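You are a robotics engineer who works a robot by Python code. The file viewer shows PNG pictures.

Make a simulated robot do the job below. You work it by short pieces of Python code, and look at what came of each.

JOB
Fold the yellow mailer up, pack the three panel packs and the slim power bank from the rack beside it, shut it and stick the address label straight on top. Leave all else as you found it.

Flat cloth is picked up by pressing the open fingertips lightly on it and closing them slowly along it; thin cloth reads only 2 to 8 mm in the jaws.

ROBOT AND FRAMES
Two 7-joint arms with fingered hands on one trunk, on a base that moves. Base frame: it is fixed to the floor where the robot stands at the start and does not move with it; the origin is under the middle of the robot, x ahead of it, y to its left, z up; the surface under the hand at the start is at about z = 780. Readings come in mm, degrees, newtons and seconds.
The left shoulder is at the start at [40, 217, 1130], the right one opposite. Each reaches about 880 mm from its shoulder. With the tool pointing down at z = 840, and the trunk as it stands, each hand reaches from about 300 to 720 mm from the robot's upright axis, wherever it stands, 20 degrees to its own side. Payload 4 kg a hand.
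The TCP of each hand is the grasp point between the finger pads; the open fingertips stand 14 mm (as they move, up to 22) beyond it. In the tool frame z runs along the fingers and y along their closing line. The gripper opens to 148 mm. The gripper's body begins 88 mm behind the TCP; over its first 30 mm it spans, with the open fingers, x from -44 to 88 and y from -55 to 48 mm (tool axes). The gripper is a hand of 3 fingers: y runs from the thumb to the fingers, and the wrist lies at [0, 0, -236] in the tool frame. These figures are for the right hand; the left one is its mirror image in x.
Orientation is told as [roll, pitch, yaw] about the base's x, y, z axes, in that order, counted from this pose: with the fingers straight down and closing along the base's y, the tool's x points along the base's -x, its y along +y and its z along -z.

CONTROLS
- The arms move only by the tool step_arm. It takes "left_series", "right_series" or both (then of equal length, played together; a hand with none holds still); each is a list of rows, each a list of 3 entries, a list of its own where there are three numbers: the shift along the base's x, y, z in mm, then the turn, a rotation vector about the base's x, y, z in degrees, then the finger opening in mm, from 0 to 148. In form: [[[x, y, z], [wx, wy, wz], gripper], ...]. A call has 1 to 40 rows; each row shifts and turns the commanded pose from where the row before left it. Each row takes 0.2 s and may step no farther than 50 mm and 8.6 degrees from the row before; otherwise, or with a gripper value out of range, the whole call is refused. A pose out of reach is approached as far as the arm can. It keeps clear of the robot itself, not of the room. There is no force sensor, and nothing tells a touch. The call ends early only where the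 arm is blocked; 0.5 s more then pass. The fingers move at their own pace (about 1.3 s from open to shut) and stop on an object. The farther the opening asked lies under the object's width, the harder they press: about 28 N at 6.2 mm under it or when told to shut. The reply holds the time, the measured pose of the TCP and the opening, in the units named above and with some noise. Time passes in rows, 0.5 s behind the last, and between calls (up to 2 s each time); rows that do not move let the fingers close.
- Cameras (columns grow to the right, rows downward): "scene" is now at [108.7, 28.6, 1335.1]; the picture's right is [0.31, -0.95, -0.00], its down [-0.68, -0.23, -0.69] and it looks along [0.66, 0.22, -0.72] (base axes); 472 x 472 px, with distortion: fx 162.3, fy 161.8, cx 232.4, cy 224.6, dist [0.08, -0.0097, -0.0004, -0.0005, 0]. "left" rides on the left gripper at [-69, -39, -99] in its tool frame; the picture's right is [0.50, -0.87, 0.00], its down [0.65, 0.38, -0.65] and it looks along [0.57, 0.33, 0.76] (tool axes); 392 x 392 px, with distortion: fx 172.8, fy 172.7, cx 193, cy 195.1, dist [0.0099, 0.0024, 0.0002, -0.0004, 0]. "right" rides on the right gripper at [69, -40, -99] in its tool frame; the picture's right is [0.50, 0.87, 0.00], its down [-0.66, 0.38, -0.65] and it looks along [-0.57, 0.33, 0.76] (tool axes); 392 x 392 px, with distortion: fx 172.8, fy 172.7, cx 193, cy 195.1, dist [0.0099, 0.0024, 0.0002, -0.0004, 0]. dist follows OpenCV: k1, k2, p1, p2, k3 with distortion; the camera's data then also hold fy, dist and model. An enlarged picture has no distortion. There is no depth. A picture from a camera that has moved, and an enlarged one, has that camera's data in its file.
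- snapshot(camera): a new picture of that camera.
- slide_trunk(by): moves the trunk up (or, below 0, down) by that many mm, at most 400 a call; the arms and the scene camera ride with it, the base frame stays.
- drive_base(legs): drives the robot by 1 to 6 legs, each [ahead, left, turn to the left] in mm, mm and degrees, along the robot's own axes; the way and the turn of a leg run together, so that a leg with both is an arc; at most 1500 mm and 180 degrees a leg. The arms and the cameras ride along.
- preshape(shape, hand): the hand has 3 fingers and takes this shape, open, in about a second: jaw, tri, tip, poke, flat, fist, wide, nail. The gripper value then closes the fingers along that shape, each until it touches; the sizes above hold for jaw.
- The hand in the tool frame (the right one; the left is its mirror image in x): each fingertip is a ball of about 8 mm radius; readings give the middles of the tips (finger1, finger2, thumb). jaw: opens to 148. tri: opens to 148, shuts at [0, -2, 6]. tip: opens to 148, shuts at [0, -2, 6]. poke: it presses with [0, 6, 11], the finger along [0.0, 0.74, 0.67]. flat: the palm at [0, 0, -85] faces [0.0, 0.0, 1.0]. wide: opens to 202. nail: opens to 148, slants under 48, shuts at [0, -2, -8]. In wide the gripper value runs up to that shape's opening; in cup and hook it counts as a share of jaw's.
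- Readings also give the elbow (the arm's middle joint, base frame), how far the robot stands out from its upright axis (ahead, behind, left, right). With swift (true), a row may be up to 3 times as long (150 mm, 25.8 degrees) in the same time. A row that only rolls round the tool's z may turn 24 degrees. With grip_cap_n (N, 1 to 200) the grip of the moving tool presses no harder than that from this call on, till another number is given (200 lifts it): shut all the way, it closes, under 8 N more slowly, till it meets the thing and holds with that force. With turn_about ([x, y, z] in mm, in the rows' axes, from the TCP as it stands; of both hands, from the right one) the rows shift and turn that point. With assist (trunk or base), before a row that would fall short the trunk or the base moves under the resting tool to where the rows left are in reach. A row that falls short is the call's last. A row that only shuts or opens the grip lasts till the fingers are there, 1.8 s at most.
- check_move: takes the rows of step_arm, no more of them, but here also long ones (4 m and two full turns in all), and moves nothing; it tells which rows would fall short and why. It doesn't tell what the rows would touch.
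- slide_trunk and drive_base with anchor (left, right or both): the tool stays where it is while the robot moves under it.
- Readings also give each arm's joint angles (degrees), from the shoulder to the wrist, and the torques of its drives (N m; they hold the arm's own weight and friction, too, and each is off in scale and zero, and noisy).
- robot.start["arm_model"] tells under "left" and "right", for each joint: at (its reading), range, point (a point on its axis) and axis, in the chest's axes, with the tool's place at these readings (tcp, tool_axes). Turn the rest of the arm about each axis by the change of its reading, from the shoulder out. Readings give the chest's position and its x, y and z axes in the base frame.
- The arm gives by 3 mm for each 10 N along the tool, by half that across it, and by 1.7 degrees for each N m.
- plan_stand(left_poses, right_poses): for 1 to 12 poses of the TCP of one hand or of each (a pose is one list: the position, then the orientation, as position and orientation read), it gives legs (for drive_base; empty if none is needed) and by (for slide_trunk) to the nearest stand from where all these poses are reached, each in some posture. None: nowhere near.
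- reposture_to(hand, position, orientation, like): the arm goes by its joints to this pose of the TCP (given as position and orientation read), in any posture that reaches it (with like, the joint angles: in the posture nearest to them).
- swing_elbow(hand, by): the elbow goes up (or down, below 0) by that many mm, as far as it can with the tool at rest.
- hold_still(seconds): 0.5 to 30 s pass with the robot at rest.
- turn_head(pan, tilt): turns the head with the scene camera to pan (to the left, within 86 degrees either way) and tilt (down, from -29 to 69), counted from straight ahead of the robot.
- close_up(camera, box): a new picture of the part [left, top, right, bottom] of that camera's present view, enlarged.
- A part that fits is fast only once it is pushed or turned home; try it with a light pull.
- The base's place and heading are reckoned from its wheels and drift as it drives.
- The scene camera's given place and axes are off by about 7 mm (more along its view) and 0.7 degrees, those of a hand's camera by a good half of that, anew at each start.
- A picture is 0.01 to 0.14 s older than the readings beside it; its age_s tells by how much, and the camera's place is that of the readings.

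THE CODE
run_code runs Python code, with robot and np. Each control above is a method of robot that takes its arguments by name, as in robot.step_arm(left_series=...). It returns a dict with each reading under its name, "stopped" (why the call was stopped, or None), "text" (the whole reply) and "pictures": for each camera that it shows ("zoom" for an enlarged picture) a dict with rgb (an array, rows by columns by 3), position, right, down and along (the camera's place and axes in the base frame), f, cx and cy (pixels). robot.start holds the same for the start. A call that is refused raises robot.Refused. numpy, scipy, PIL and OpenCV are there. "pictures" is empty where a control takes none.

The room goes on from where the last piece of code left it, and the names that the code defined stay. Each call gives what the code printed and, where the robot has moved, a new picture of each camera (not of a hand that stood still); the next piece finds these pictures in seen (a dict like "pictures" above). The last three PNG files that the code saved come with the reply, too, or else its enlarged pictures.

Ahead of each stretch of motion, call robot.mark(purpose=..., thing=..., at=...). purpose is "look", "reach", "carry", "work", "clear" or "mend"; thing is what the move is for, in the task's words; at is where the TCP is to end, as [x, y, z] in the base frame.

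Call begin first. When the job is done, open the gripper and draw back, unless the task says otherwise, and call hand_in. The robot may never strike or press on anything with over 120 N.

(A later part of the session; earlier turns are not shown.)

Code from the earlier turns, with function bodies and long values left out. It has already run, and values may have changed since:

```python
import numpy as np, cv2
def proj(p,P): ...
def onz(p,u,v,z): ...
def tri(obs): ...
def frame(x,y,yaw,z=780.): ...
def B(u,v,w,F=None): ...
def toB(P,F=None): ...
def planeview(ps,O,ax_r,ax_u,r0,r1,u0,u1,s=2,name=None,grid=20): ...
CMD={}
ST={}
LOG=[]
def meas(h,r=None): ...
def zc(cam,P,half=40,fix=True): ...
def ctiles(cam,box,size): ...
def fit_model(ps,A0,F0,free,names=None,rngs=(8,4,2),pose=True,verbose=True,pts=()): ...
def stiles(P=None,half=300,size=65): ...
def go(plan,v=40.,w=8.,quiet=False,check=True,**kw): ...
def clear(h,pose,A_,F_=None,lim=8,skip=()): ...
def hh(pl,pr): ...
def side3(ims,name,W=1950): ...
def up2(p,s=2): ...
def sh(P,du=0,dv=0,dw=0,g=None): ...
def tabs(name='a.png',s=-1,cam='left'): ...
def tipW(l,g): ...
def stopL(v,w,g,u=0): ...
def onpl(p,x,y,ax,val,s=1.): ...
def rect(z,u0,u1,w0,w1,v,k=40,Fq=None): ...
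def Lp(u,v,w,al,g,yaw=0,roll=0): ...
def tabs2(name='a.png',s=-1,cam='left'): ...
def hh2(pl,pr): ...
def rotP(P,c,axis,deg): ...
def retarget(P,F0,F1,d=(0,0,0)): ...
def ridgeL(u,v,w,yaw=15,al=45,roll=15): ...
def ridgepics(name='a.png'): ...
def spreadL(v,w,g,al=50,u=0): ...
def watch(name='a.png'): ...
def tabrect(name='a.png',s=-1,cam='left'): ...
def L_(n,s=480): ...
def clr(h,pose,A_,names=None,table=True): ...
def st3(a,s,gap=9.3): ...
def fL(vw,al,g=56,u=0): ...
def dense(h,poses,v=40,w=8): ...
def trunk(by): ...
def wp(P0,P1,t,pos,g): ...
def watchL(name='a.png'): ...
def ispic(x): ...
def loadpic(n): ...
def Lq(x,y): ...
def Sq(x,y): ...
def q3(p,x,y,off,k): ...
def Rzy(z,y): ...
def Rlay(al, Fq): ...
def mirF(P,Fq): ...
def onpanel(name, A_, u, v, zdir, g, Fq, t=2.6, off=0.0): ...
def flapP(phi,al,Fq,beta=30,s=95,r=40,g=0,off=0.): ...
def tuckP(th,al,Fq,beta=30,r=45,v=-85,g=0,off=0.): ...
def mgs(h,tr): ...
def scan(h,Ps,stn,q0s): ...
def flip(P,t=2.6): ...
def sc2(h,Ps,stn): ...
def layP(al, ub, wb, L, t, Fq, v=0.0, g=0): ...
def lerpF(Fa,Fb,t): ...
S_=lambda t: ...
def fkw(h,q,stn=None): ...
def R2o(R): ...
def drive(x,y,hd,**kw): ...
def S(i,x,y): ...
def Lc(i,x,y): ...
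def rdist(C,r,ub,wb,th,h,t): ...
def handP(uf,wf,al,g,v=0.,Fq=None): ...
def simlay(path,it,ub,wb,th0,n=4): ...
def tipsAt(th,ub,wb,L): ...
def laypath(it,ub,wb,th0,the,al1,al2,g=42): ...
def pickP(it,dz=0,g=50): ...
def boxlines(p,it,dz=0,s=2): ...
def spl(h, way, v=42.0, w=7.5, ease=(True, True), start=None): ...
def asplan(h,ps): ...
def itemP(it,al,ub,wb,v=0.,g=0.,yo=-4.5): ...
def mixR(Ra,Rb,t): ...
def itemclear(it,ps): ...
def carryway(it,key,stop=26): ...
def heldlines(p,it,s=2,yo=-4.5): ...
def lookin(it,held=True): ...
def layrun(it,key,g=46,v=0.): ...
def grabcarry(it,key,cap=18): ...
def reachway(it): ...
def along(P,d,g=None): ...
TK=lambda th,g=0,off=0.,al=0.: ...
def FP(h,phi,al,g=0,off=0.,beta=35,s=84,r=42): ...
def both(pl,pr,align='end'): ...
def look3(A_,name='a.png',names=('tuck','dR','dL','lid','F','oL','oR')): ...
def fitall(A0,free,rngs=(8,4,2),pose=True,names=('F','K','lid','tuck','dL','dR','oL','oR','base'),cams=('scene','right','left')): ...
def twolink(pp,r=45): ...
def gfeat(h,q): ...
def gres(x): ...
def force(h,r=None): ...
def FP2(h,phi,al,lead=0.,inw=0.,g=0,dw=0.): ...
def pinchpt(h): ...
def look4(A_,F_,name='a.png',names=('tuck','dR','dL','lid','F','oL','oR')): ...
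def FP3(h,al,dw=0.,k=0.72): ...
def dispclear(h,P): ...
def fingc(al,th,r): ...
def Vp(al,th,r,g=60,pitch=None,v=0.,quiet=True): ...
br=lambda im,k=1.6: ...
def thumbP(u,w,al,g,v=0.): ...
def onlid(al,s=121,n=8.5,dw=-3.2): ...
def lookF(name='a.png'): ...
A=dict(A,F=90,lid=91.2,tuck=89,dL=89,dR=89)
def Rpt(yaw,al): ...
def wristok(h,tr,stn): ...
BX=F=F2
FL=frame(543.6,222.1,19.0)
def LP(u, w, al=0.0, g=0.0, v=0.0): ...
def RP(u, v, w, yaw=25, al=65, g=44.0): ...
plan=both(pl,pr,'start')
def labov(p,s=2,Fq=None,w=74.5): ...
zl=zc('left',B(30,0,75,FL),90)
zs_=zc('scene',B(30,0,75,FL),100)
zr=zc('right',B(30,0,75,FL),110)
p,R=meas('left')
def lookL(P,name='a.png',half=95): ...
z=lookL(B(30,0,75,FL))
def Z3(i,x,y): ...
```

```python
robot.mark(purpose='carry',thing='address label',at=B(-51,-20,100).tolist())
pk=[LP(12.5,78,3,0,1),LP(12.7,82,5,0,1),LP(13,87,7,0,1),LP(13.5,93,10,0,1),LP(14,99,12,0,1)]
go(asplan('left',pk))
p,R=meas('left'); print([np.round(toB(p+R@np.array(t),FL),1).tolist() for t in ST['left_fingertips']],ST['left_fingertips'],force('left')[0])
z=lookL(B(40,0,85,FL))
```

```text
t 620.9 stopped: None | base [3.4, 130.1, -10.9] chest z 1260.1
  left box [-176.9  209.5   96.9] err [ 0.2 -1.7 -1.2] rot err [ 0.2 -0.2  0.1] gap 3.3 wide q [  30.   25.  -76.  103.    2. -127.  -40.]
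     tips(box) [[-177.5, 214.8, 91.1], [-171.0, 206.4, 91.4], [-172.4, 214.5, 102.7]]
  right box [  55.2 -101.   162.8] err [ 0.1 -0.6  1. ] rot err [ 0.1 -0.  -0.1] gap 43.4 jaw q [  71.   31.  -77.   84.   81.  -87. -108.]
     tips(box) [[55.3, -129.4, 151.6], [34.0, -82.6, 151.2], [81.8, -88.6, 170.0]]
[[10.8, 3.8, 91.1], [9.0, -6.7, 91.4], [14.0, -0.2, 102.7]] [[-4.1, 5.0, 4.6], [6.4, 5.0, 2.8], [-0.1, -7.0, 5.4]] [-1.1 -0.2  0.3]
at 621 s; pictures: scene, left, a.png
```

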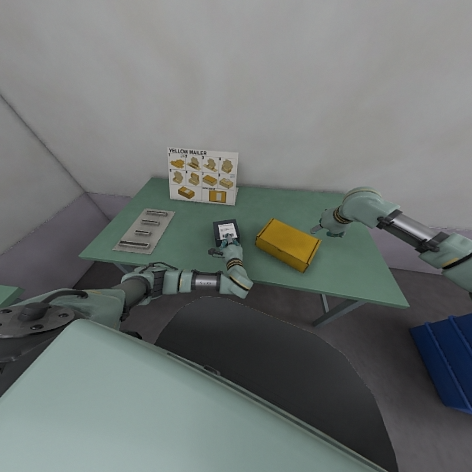

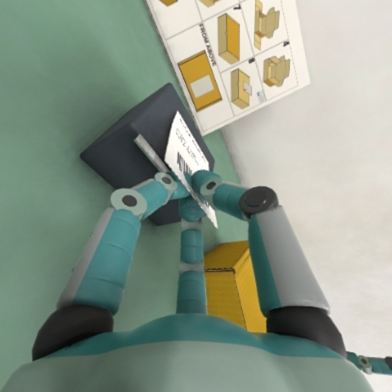

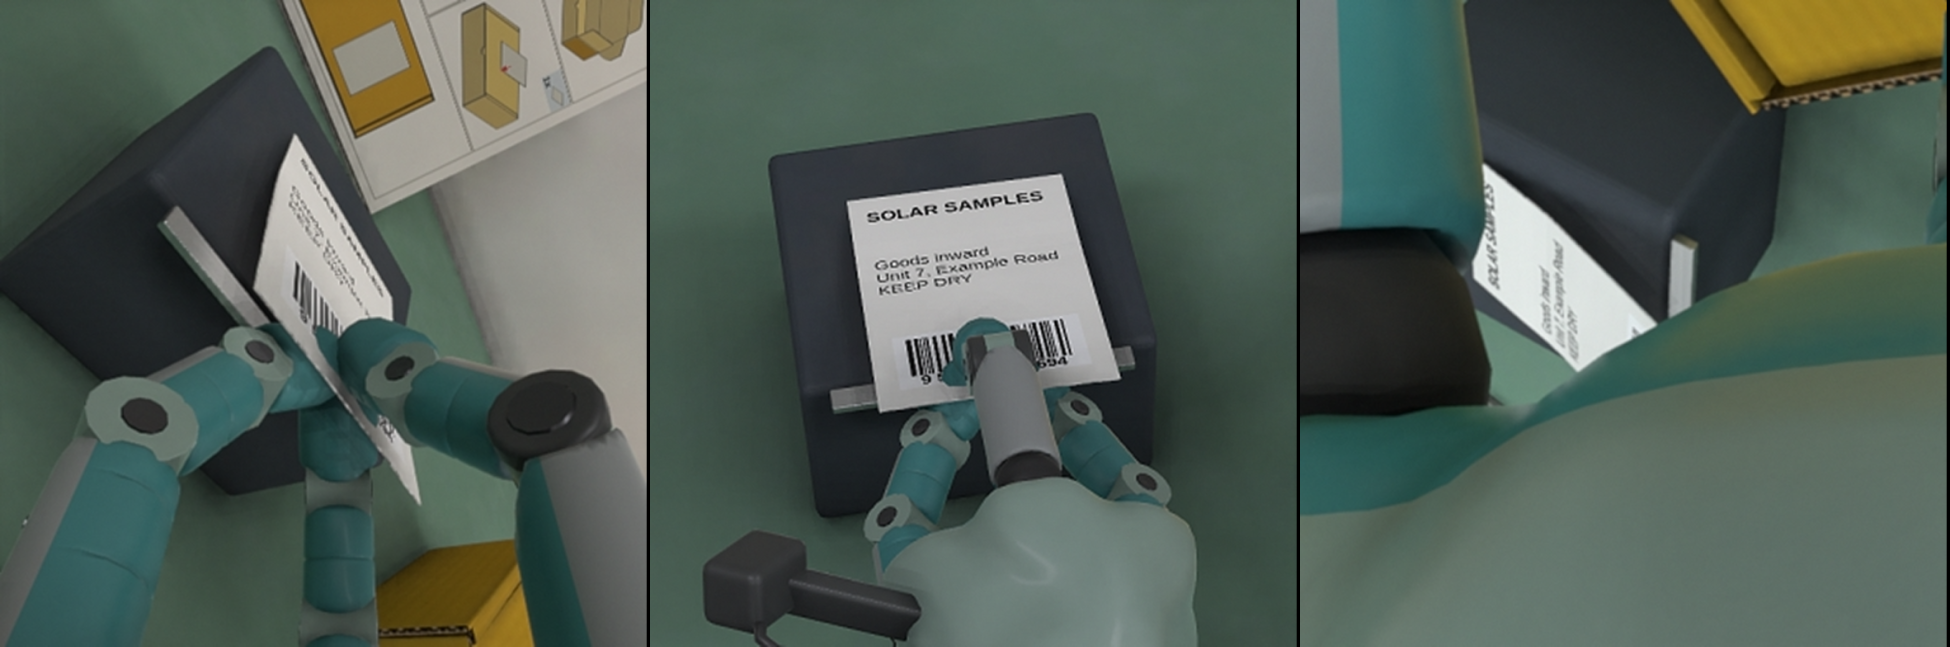

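```python
pk=[LP(14.5,105,12,0,1),LP(15,112,11,0,1),LP(15.5,120,10,0,1),LP(16,127,9,0,1)]
go(asplan('left',pk))
p,R=meas('left'); print([np.round(toB(p+R@np.array(t),FL),1).tolist() for t in ST['left_fingertips']],ST['left_fingertips'],force('left')[0])
z=lookL(B(50,0,100,FL))
```

```text
t 622.3 stopped: None | base [3.4, 130.1, -10.9] chest z 1260.1
  left box [-174.3  212.   124.5] err [ 1.3 -0.7 -1.4] rot err [ 0.1 -0.2  0. ] gap 3.3 wide q [  30.   25.  -75.  106.    1. -129.  -41.]
     tips(box) [[-174.7, 217.5, 118.8], [-168.3, 209.1, 119.1], [-170.0, 216.7, 130.6]]
  right box [  55.1 -100.6  162.8] err [ 0.1 -0.3  1. ] rot err [ 0.1 -0.  -0.1] gap 43.4 jaw q [  71.   31.  -77.   84.   81.  -87. -108.]
     tips(box) [[55.2, -129.1, 151.6], [34.0, -82.3, 151.2], [81.7, -88.3, 170.0]]
[[14.6, 3.6, 118.8], [12.8, -6.9, 119.1], [17.2, -0.3, 130.6]] [[-4.1, 5.0, 4.6], [6.4, 5.0, 2.8], [-0.1, -7.0, 5.4]] [-2.4 -2.   0.7]
at 622 s; pictures: scene, left, a.png
```

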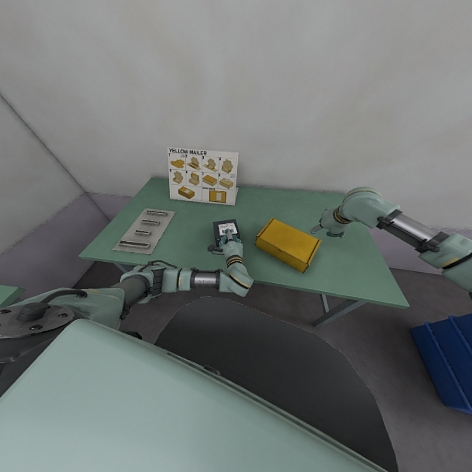

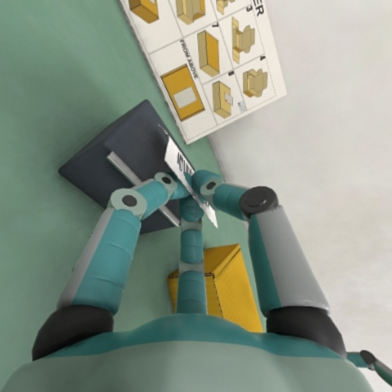

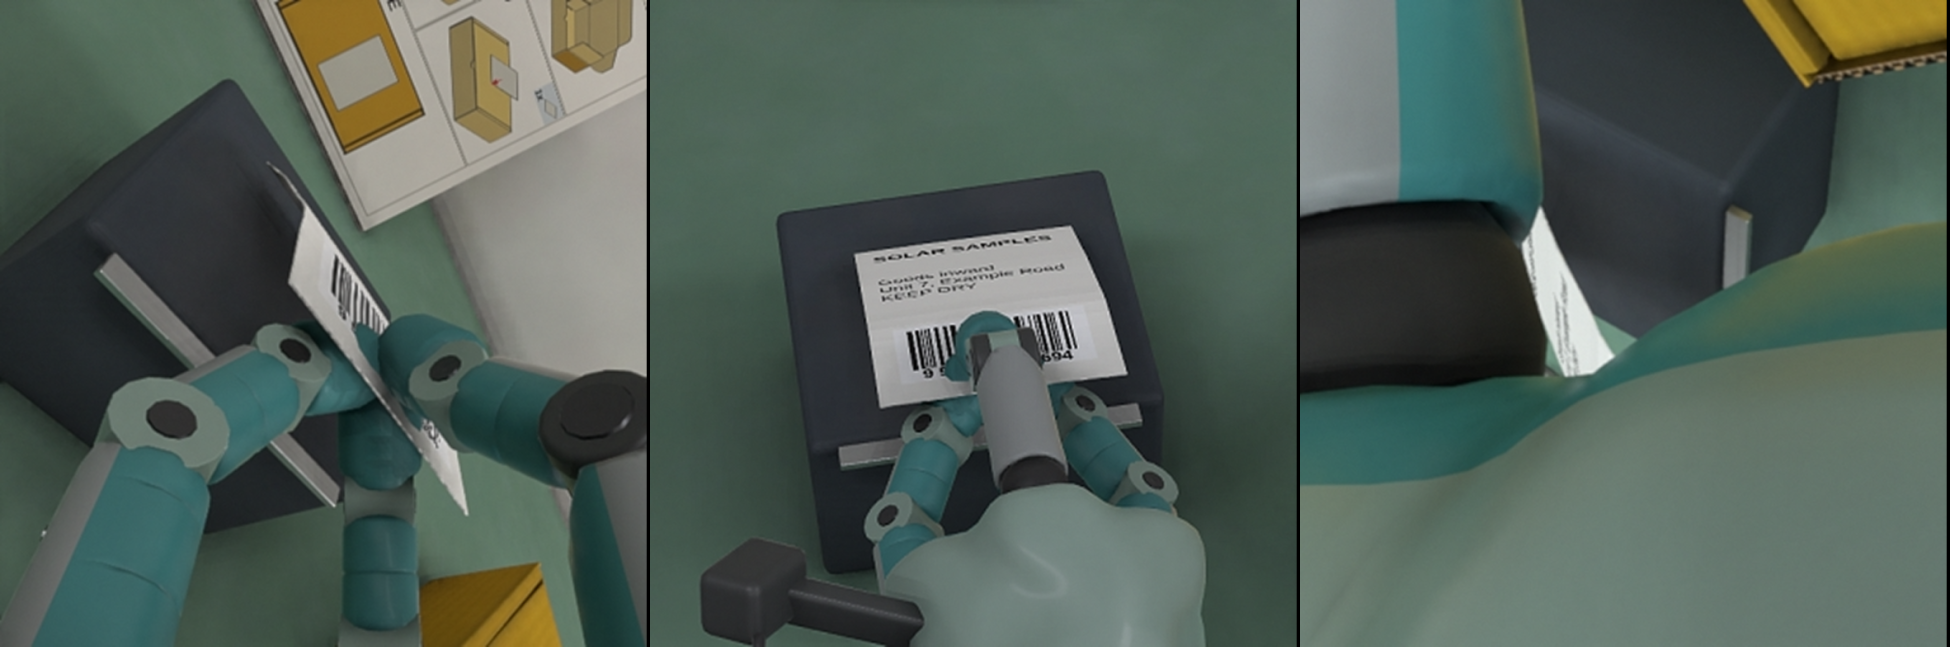

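```python
for n,a,b in (('far left',(268,163),(855,253)),('kink',(304,204),(870,320)),('near left',(289,281),(879,406)),('near right',(467,514),(1126,375))):
    X,e=tri([Z3(0,*a),Z3(1,*b)]); print(n,np.round(toB(X,FL),1),np.round(e,1))
z2=[zc('left',B(70,35,100,FL),45),zc('scene',B(70,0,100,FL),60),zc('right',B(80,-30,90,FL),60)]
side3([br(up2(p),1.2) for p in z2],'a.png')
```

```text
far left [105.2  34.8  86.1] [0.3 0.3]
kink [ 45.8  34.8 118.9] [0.2 0.2]
near left [  2.1  37.1 130.1] [0.1 0.1]
near right [  1.7 -38.6 129.4] [0.8 0.8]
at 622 s; pictures: a.png
```

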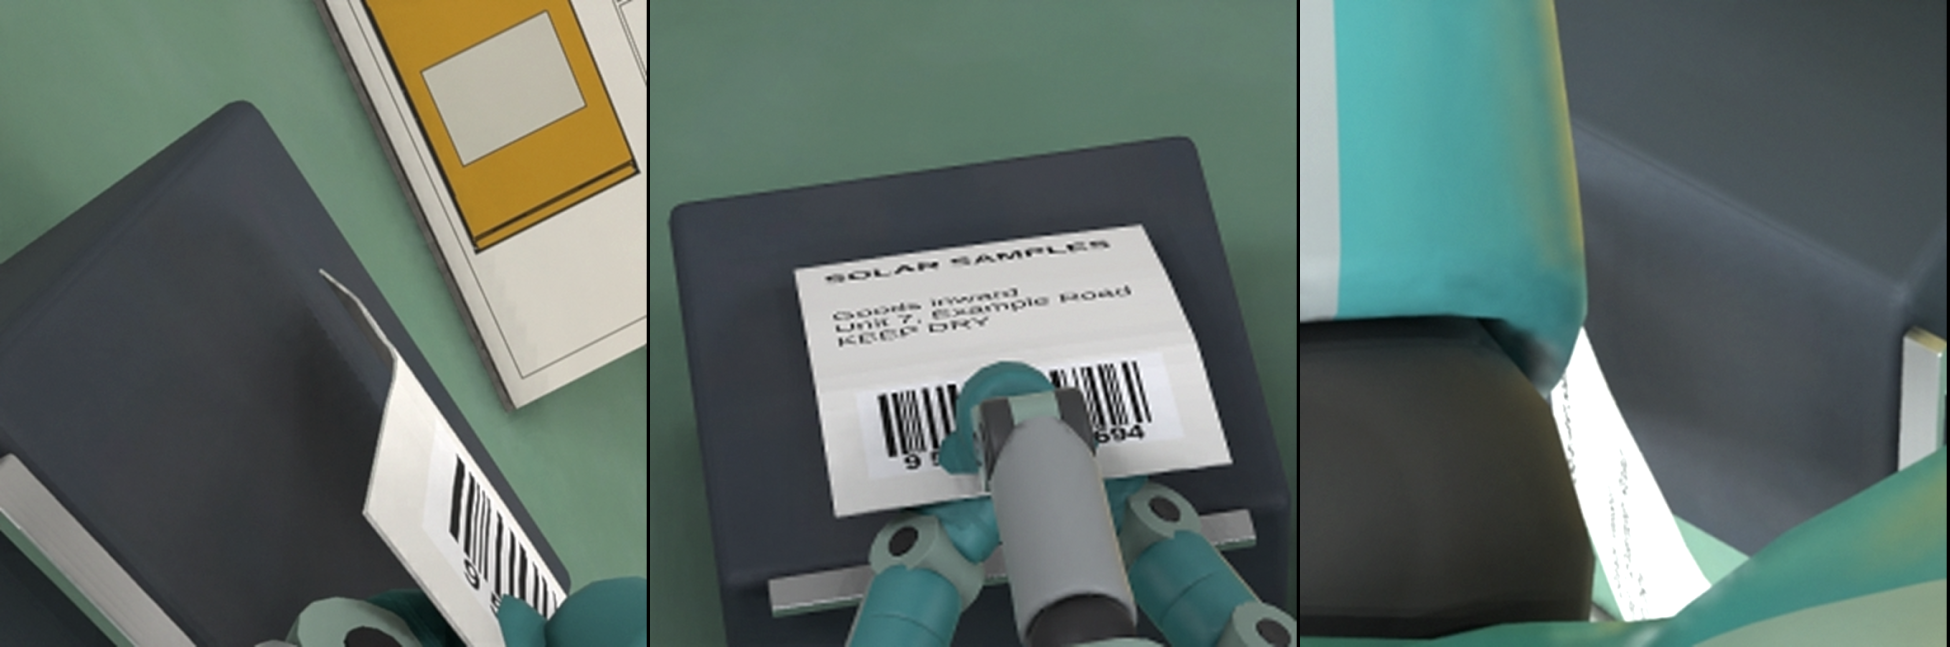

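```python
def LB(u,v,w,al,g=0.,dy=0.8):   # pinch point in the box frame
    R=Rpt(BX['yaw']+dy,al); return (B(u,v,w)-R@np.array([0,-2.,5.3]),R,float(g))
Pend=LB(-35,-20,138,13)
Pm=(B(8,-60,150,FL),mixR(CMD['left'][1],Pend[1],0.25),0.); Pn=(B(-62,45,150),mixR(CMD['left'][1],Pend[1],0.82),0.)
pl=spl('left',[LP(12,143,8,0,-8),Pm,Pn,Pend],v=22,w=4.5)
print(len(pl),[int(hh(P,CMD['right'])) for P in pl[-6:]],[clear('left',P,A,BX,30) for P in pl[-6:]])
go(asplan('left',pl)); print(ST['left_fingertips'],ST['left_elbow'])
z=lookL(B(0,-20,100),half=110)
```

```text
16 [111, 93, 78, 64, 55, 51] ['', '', '', '', '', '']
t 625.9 stopped: None | base [3.4, 130.1, -10.9] chest z 1260.8
  left box [-39.8 -20.8 137. ] err [ 0.8 -0.8 -0.2] rot err [ 0.  -0.2 -0.1] gap 3.3 wide q [  57.   13. -102.   96.   -2.  -86.  -54.]
     tips(box) [[-36.5, -16.7, 131.1], [-38.1, -27.2, 131.5], [-33.0, -20.7, 142.6]]
  right box [  55.3 -101.1  162.8] err [ 0.2 -0.8  1. ] rot err [ 0.2 -0.  -0.1] gap 43.4 jaw q [  71.   31.  -77.   85.   81.  -87. -108.]
     tips(box) [[55.4, -129.6, 151.5], [34.1, -82.8, 151.2], [81.9, -88.8, 170.0]]
[[-4.1, 5.0, 4.6], [6.4, 5.0, 2.8], [-0.1, -7.0, 5.4]] [383.2, 327.1, 1051.4]
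at 626 s; pictures: scene, left, a.png
```

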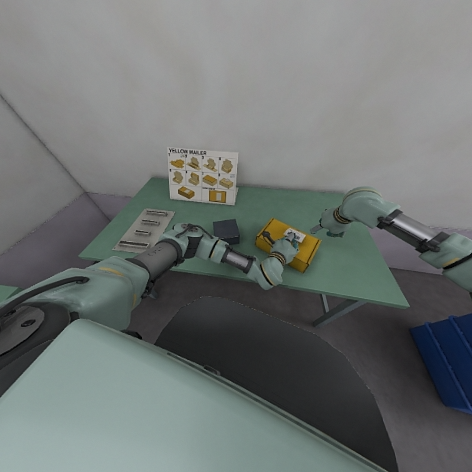

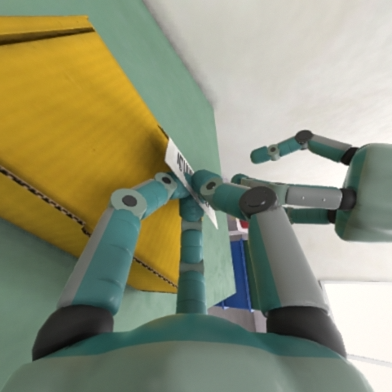

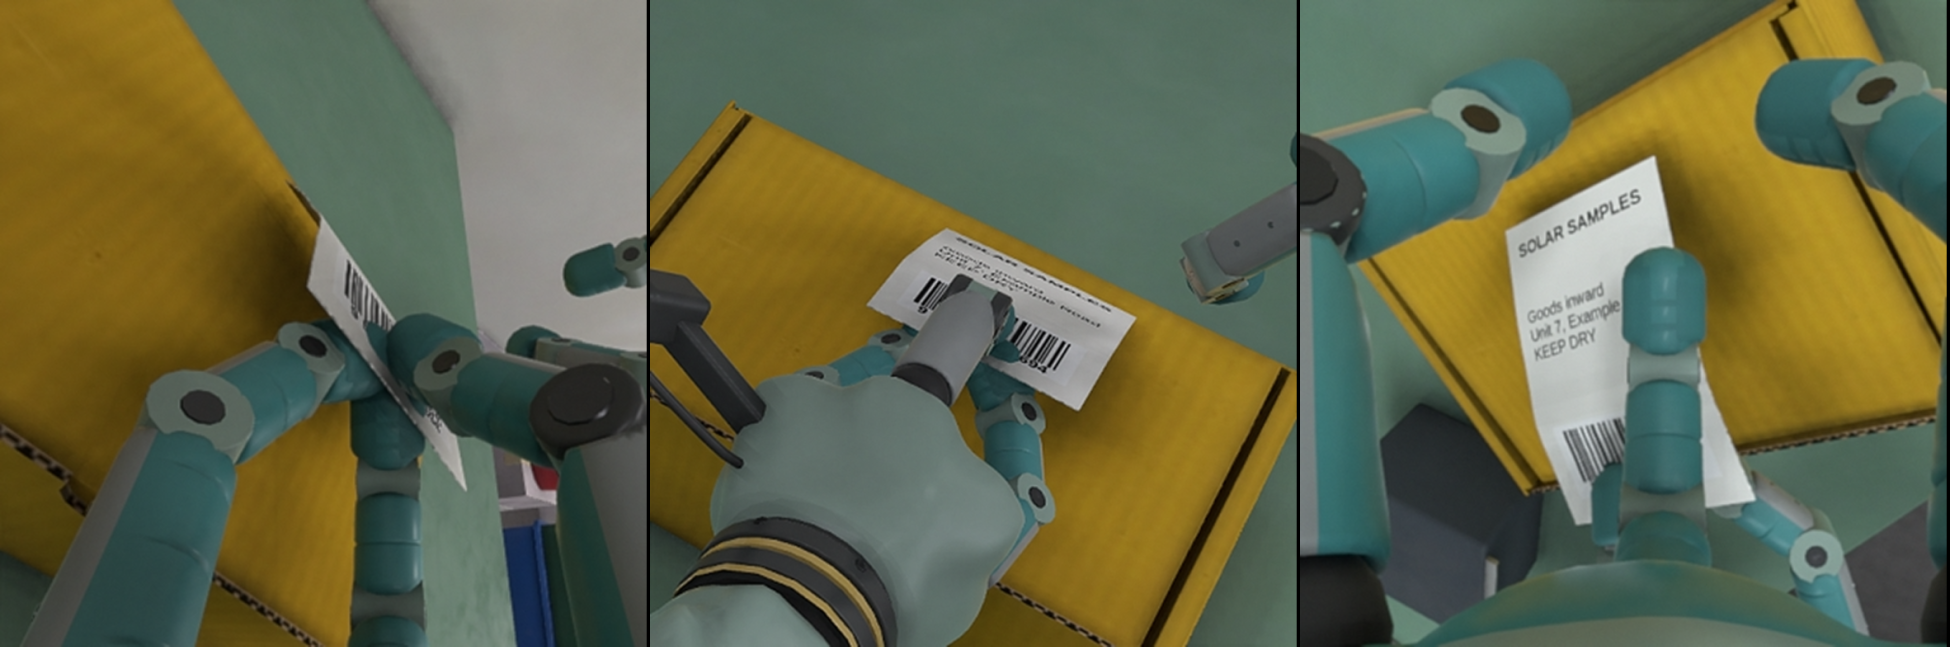

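```python
for n,obs in (('far left',[(1,946,229),(2,1506,232),(0,288,182)]),('far right',[(1,1135,319),(2,1655,156)]),('near left',[(1,867,305),(2,1576,525),(0,307,287)]),('near right',[(1,1080,410),(2,1755,501),(0,465,490)]),
              ('lid back right',[(1,1281,368),(2,1772,22)])):
    X,e=tri([Z3(*o) for o in obs]); print(n,np.round(toB(X),1),np.round(e,1))
for n,o in (('lid back left',(1,752,116)),('lid back right',(1,1281,368)),('lid right edge',(1,1143,644)),('lid left edge',(1,650,250))): 
    p_,x_,y_=Z3(*o); print(n,np.round(toB(onz(p_,x_,y_,857.4 if 'back' in n else 855.5)),1))
```

```text
far left [50.  14.3 89.3] [0.4 0.2 0.4]
far right [ 50.4 -61.8  89.3] [0.1 0.1]
near left [-49.3  14.6 140.9] [1.2 0.7 1.3]
near right [-47.9 -61.4 140.6] [1.  1.9 2.3]
lid back right [  69.4 -114.2   79.7] [0.3 0.3]
lid back left [ 72.7 107.7  77.4]
lid back right [  71.8 -114.    77.4]
lid right edge [ -71.8 -114.3   75.5]
lid left edge [-16.8 106.3  75.5]
at 626 s; pictures: none, as the robot has not moved
```

```python
lay=[LB(-32,-20,132,13),LB(-31.5,-20,126,13),LB(-33,-20,120,14),LB(-35.5,-20,114,16),LB(-38.5,-20,108,18),LB(-41,-20,103.5,19.5),LB(-42,-20,101,20)]
Rab=RP(35,-22,104,20,68,44)
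pr=spl('right',[RP(42,-50,135,22,66,44),Rab],v=16)
plan=both(lay,pr)
print(clear('left',lay[-1],A,BX,12),'| open',clear('left',(lay[-1][0],lay[-1][1],16.),A,BX,12),[int(hh(s_['left'],s_['right'])) for s_ in plan],hh(lay[-1],RP(35,-22,85,20,68,44)),hh(lay[-1],RP(10,-22,85,20,68,44)))
n=len(plan); plan=both(lay+[lay[-1]]*2,pr)
go(plan,w=8.55); print(force('left')[0],force('right')[0])
z=lookL(B(0,-20,85),half=100)
```

```text
f1.m/F:5 f2.m/F:5 f1.d/lid:8 f1.m/lid:8 f2.d/lid:8 f2.m/lid:8 f2.m/tuck:8 | open f1.m/F:3 f2.m/F:3 f1.d/lid:5 f2.d/lid:5 f1.m/lid:6 f2.m/lid:6 f2.m/tuck:6 [47, 39, 29, 24, 23, 25, 28, 31, 32] 27.04764174334174 11.469548964803664
t 628.7 stopped: None | base [3.4, 130.1, -10.9] chest z 1259.2
  left box [-47.1 -19.9 101.3] err [0.5 0.2 0.4] rot err [ 0.2 -0.1 -0.1] gap 3.3 wide q [  56.   13. -102.   94.    4.  -83.  -57.]
     tips(box) [[-44.6, -15.7, 95.0], [-46.1, -26.2, 95.6], [-39.7, -19.7, 106.0]]
  right box [ 45.2 -19.4 114.4] err [-0.8 -1.3 -0.8] rot err [ 0.1 -0.1 -0.1] gap 43.4 jaw q [  70.   16.  -79.   69.   78.  -86. -103.]
     tips(box) [[42.3, -47.9, 103.8], [25.2, 0.6, 103.4], [73.1, -9.3, 120.1]]
[-2.1  0.5  0.7] [-0.9 -0.6  1. ]
at 629 s; pictures: scene, right, left, a.png
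```

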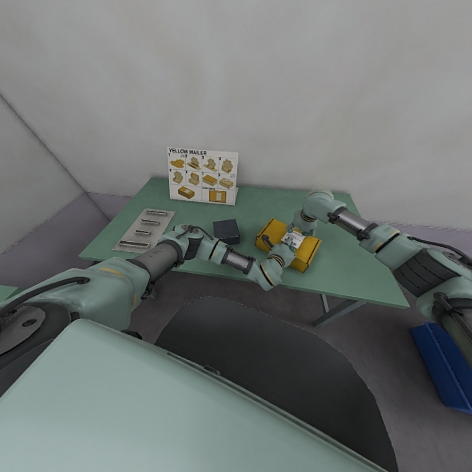

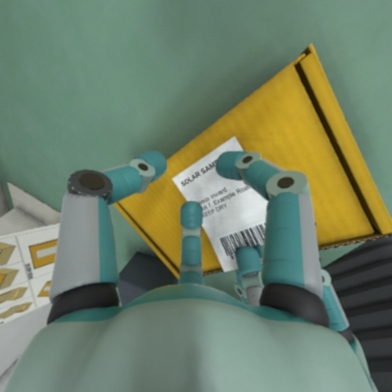

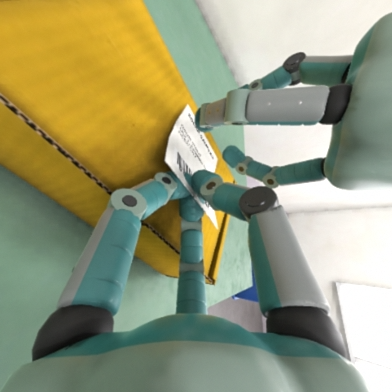

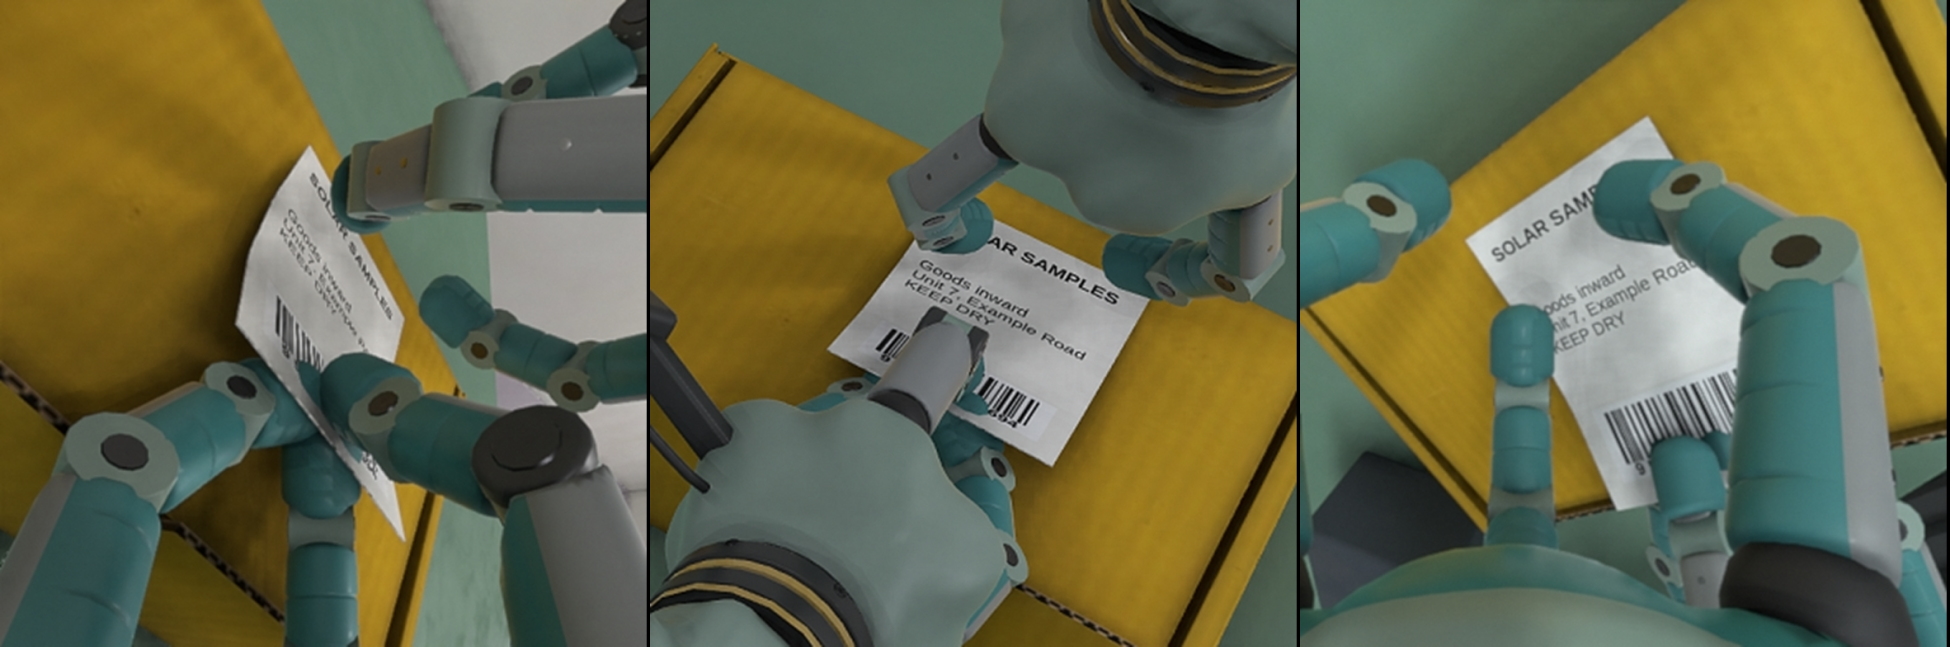

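```python
for n,obs in (('far left',[(2,1465,240),(0,309,146)]),('far right',[(1,1149,299),(2,1648,116),(0,404,321)]),('near left',[(1,827,351),(2,1616,511),(0,236,322)]),('near right',[(1,1053,466),(0,405,542)])):
    X,e=tri([Z3(*o) for o in obs]); print(n,np.round(toB(X),1),np.round(e,1))
Pp=RP(38,-22,82.5,20,68,44)
robot.mark(purpose='work',thing='address label',at=Pp[0].tolist())
go([{'right':RP(38,-22,92,20,68,44)},{'right':RP(38,-22,87,20,68,44)},{'right':Pp,'v':2.5},{'n':3}]); print(force('left')[0],force('right')[0])
z=lookL(B(0,-20,85),half=100)
```

```text
far left [53.6 15.7 80.4] [0.4 0.4]
far right [ 53.5 -60.2  79.6] [1.3 0.1 1.2]
near left [-55.5  15.3 106.7] [1.4 0.3 1.4]
near right [-53.4 -61.4 105.3] [1. 1.]
t 630.6 stopped: None | base [3.4, 130.1, -10.9] chest z 1259.4
  left box [-47.4 -19.6 101.3] err [0.3 0.4 0.4] rot err [ 0.2 -0.1 -0.1] gap 3.3 wide q [  56.   13. -102.   94.    4.  -83.  -57.]
     tips(box) [[-44.8, -15.5, 95.0], [-46.4, -26.0, 95.6], [-39.9, -19.5, 106.0]]
  right box [ 48.4 -19.4  98.2] err [-0.6 -1.3  4.5] rot err [ 0.  -0.1 -0. ] gap 42.0 jaw q [  68.   15.  -80.   66.   76.  -84. -106.]
     tips(box) [[46.3, -46.8, 88.0], [28.3, 0.5, 87.2], [76.2, -9.2, 103.9]]
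[ 0.1 -0.7 -0.2] [ 0.8  1.  -5.6]
at 631 s; pictures: scene, right, a.png
```

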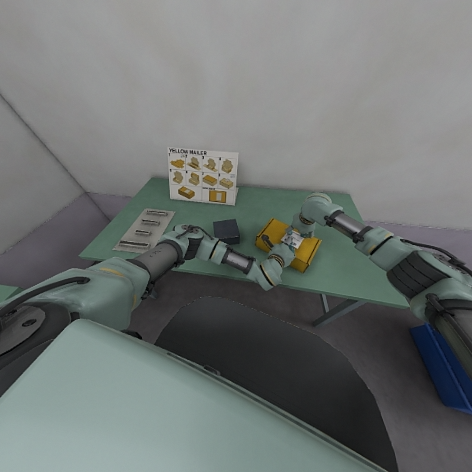

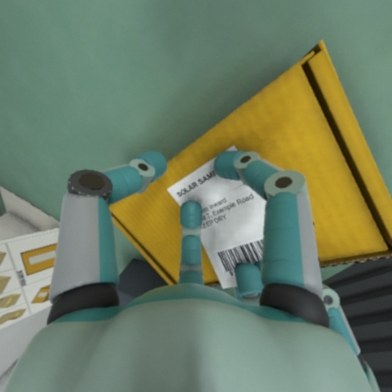

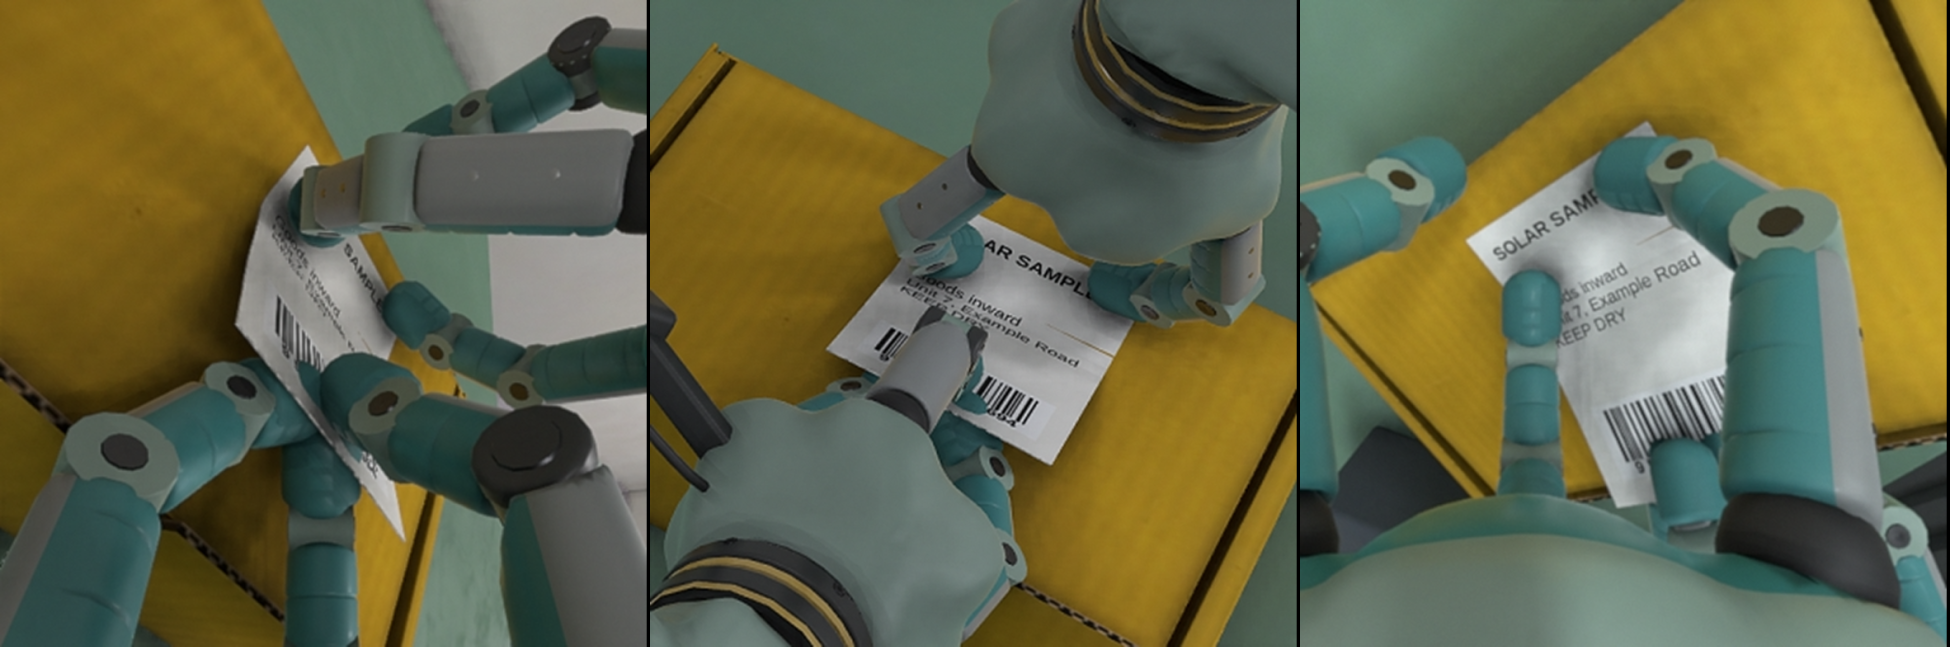

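```python
robot.mark(purpose='clear',thing='address label',at=LB(-105,-20,108,20)[0].tolist())
go([{'left':LB(-42,-20,103.5,20,18)},{'left':LB(-43,-20,104,20,20)},{'left':LB(-50,-20,104,20,20)},{'left':LB(-62,-20,104,20,20)},{'left':LB(-82,-20,106,20,20)},{'left':LB(-105,-20,110,20,20)}])
print(force('left')[0],force('right')[0])
z=lookL(B(-10,-20,80),half=100)
```

```text
t 632.5 stopped: None | base [3.4, 130.2, -10.9] chest z 1260.3
  left box [-109.6  -20.1  110.3] err [ 1.1 -0.   0.4] rot err [ 0.1 -0.1 -0.1] gap 21.5 wide q [  52.   17. -102.  107.    4.  -94.  -56.]
     tips(box) [[-107.8, -3.0, 99.4], [-106.7, -35.3, 99.4], [-97.7, -20.0, 125.5]]
  right box [ 46.3 -18.9  97.5] err [-2.7 -0.9  3.8] rot err [ 0.1 -0.1 -0.1] gap 43.3 jaw q [  68.   15.  -80.   66.   76.  -84. -106.]
     tips(box) [[44.1, -45.7, 87.1], [26.3, 1.0, 86.5], [74.2, -8.8, 103.2]]
[-2.2  0.7  1. ] [ 1.9 -0.8 -5. ]
at 633 s; pictures: scene, left, a.png
```

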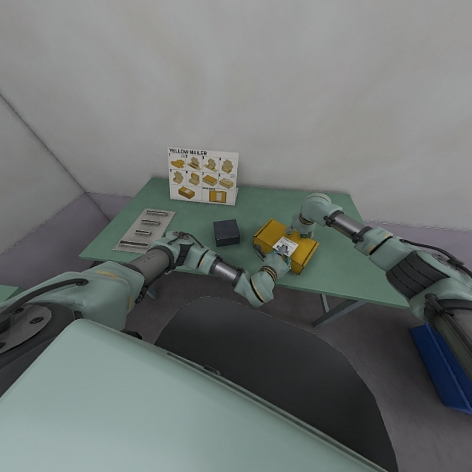

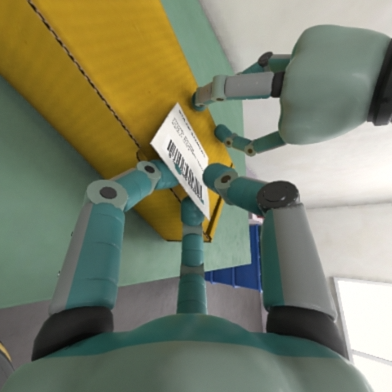

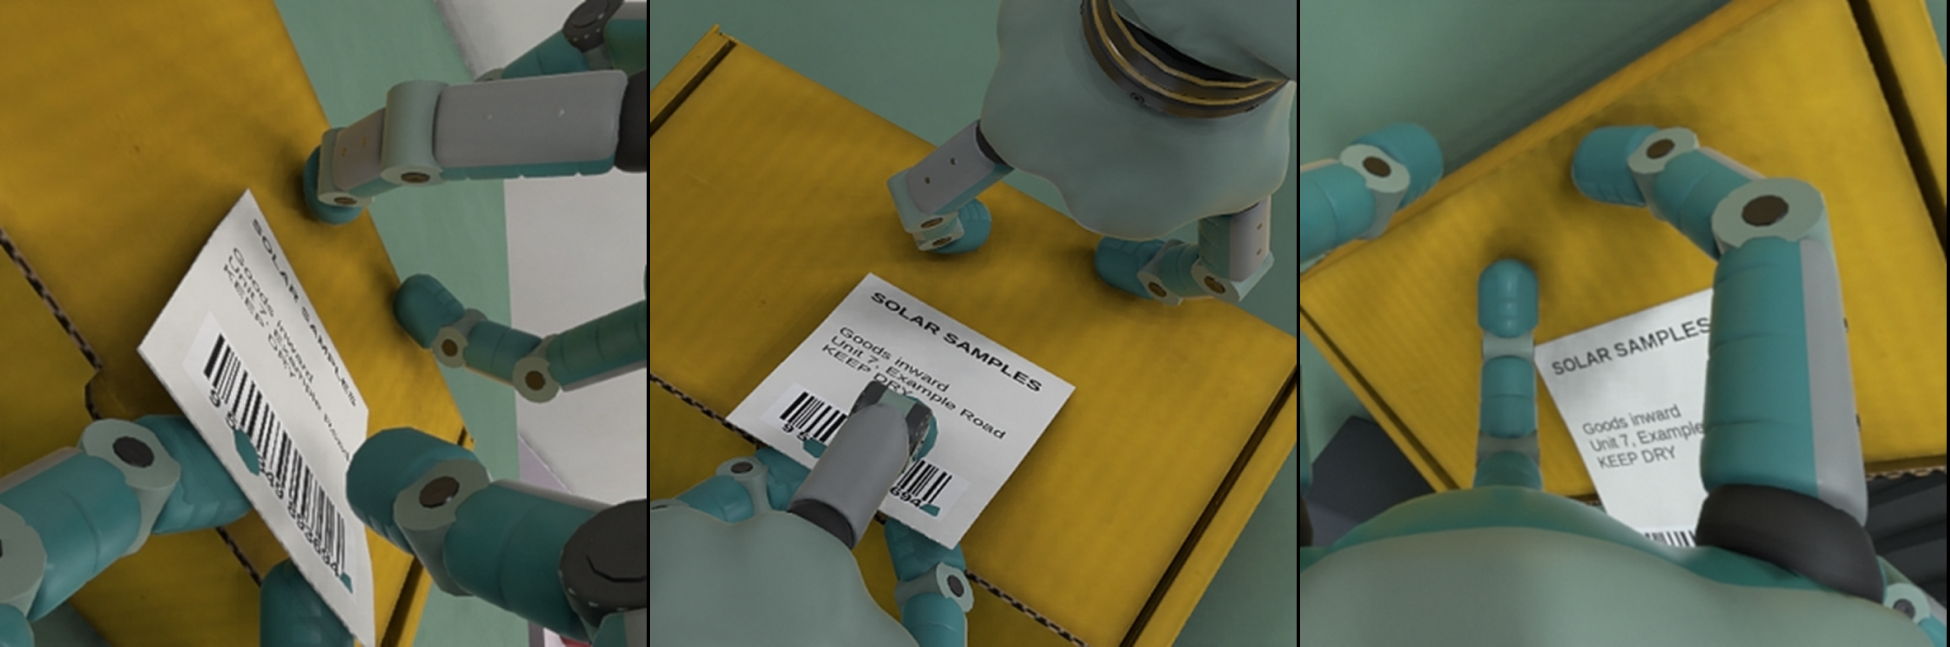

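```python
for n,obs in (('far left',[(1,868,273),(2,1534,347),(0,248,189)]),('far right',[(1,1076,387),(0,368,409)]),('near left',[(1,725,418),(0,137,349)]),('near right',[(1,952,548),(0,376,647)])):
    X,e=tri([Z3(*o) for o in obs]); print(n,np.round(toB(X),1),np.round(e,1))
A2,F2=fit_model([ctiles('left',[0,0,240,250],80),stiles(B(0,0,60),200)],A,BX,[],names=['K','oL','oR','base'],rngs=(4,2,1.5))
z2=[zc('left',B(-105,-5,107),35),zc('left',B(-20,18,80),45),zc('scene',B(-60,-20,95),75)]
side3([br(up2(p),1.2) for p in z2],'a.png')
for r in LOG[-3:]: print(r['time_s'],r['chest position'],[k for k in r if k not in robot.start])
```

```text
far left [-6.1 21.4 76.6] [0.1 1.6 1.5]
far right [ -7.7 -54.7  75.9] [0.9 0.9]
near left [-112.3   27.5  108.1] [0.5 0.5]
near right [-114.8  -48.9  111.5] [1.5 1.5]
fit {} [604.2 -41.1 780. ] -26.3 n {'K': 18, 'oL': 2, 'oR': 8, 'base': 9} med 0.74
628.7 [6.7, 126.2, 1259.2] ["left joints allow a turn about the tool's z of", "right joints allow a turn about the tool's z of"]
630.6 [5.2, 126.2, 1259.4] ["right joints allow a turn about the tool's z of"]
632.5 [4.5, 127.4, 1260.3] ["left joints allow a turn about the tool's z of"]
at 633 s; pictures: a.png
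```

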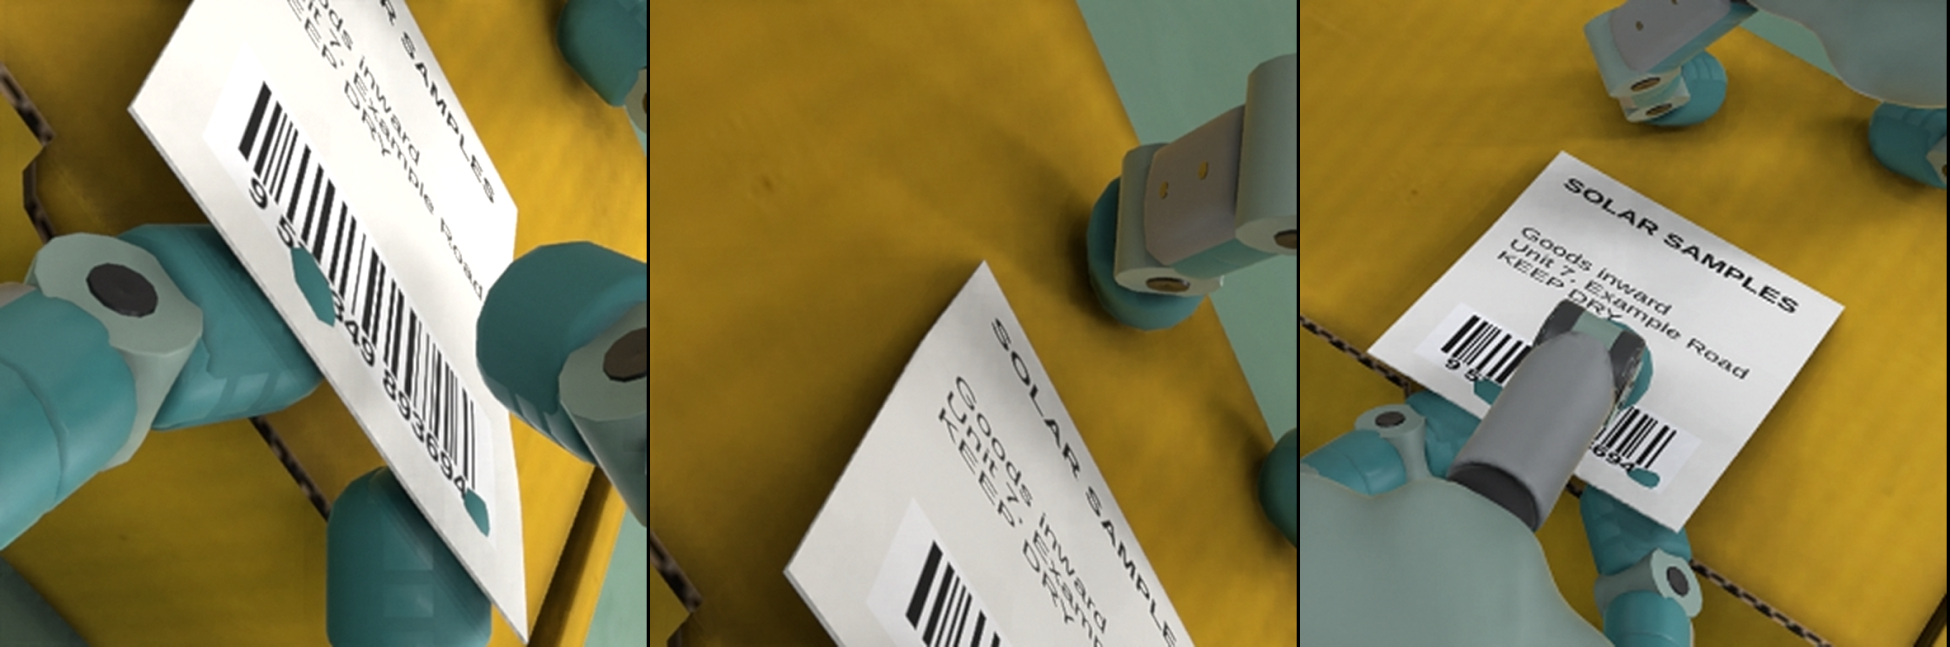

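```python
zs_=zc('scene',B(0,0,77),165); zr=zc('right',B(20,-60,77),150)
v1=planeview([zs_],B(0,0,77),-BX['R'][:,1],BX['R'][:,0],-140,140,-130,100,3.4,grid=0)
v2=planeview([zr],B(0,0,77),-BX['R'][:,1],BX['R'][:,0],-140,140,-130,100,3.4,grid=0)
def markrect(im,u0,u1,v0,v1,col,s=3.4): cv2.rectangle(im,(int((140-v1)*s),int((100-u1)*s)),(int((140-v0)*s),int((100-u0)*s)),col,1)
for im in (v1,v2): markrect(im,-78,78,-122,122,(255,0,0))
side3([v1,v2],'a.png')
```

```text
at 633 s; pictures: a.png
```

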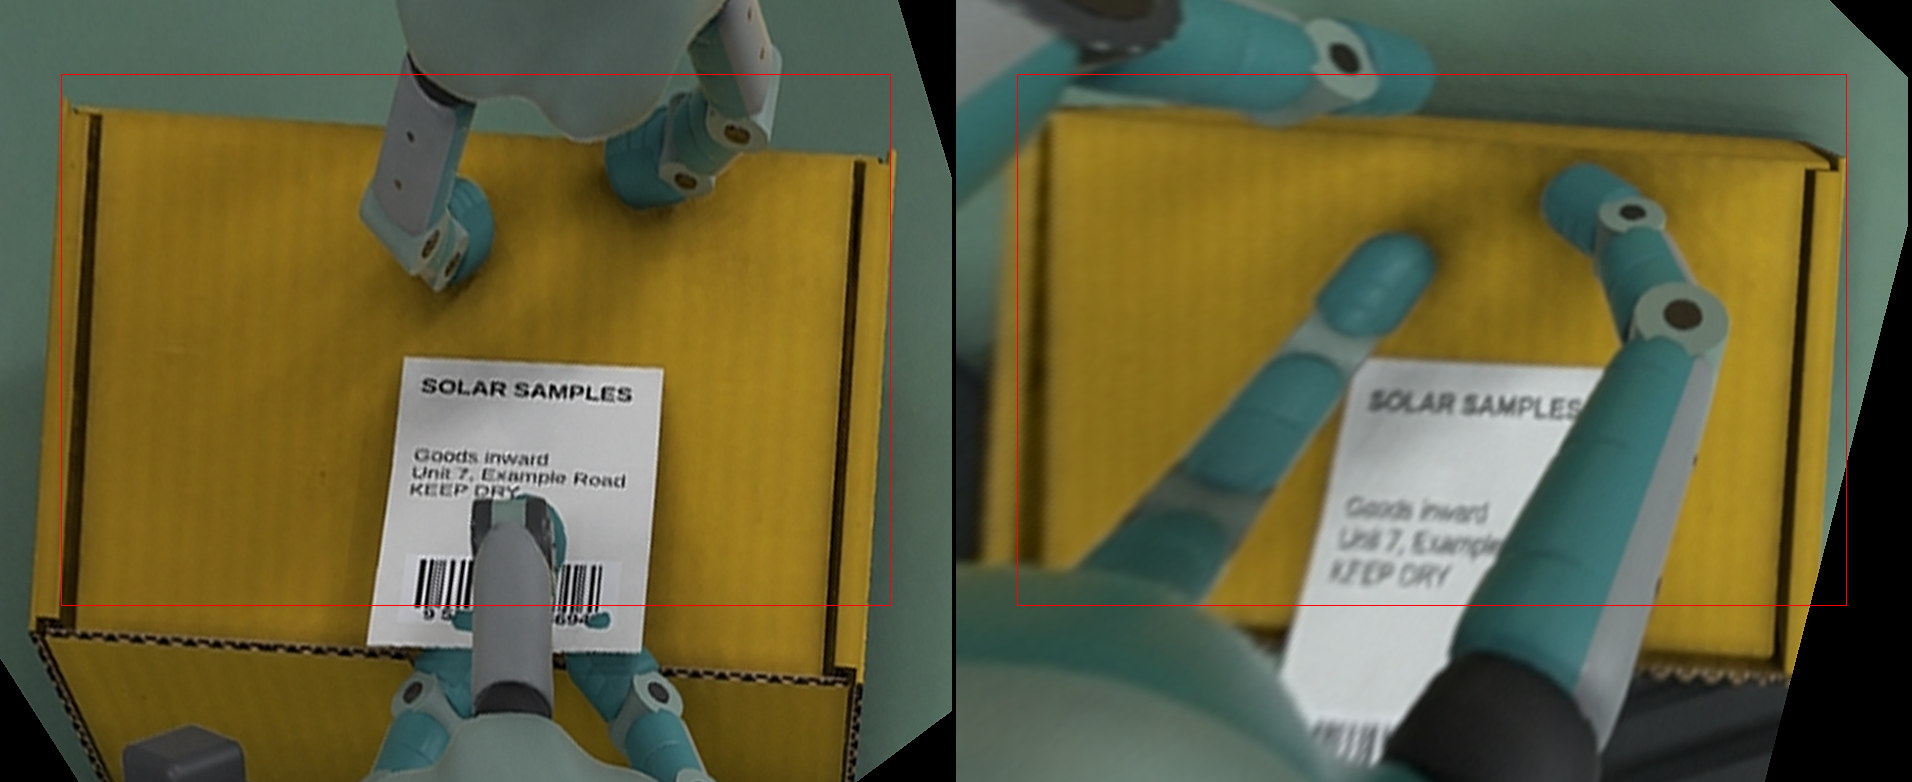

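```python
o=B(-14.5,3.8,0); A2,F2=fit_model([ctiles('left',[0,0,240,250],80),ctiles('right',[100,30,392,300],98),stiles(B(0,0,60),200)],A,frame(o[0],o[1],-31.7),[],names=['K','oL','oR','base'],rngs=(3,2,1.5))
BXo=BX; BX=F=F2
Rup=RP(48,-30,128,12,80,44)
Lup=(CMD['left'][0]+[0,0,22.],CMD['left'][1],20.)
print(hh(Lup,Rup))
robot.mark(purpose='mend',thing='address label',at=Lup[0].tolist())
go(both([(CMD['left'][0]+[0,0,d],CMD['left'][1],20.) for d in (2,6,11,16,20,22)],spl('right',[sh(CMD['right'],0,0,16),Rup],v=14,w=4),'start'),w=8.55)
print(force('left')[0],ST['left_fingertips'])
z=lookL(B(-35,-20,100),half=100)
```

```text
fit {} [598.8 -30.8 780. ] -32.3 n {'K': 28, 'oL': 23, 'oR': 10, 'base': 7} med 0.67
94.67748781683723
t 634.9 stopped: None | base [3.4, 130.1, -10.9] chest z 1259.2
  left box [-93.8 -34.5 132.7] err [ 0.3 -0.2  0.8] rot err [ 0.2 -0.1 -0.1] gap 20.5 wide q [  52.   18. -100.  111.    7.  -97.  -58.]
     tips(box) [[-92.1, -18.2, 121.6], [-89.9, -49.5, 121.8], [-82.0, -33.5, 147.9]]
  right box [ 60.6 -28.3 138.5] err [-0.8 -1.2  2. ] rot err [ 0.  -0.1 -0.1] gap 43.6 jaw q [ 74.  10. -77.  53.  94. -99. -98.]
     tips(box) [[52.6, -57.0, 130.7], [41.6, -6.3, 130.2], [90.2, -22.1, 137.9]]
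[-1.4 -0.2  0.5] [[-16.1, 9.4, 6.7], [15.3, 9.3, 6.2], [0.0, -18.3, 6.0]]
at 635 s; pictures: scene, right, left, a.png
```

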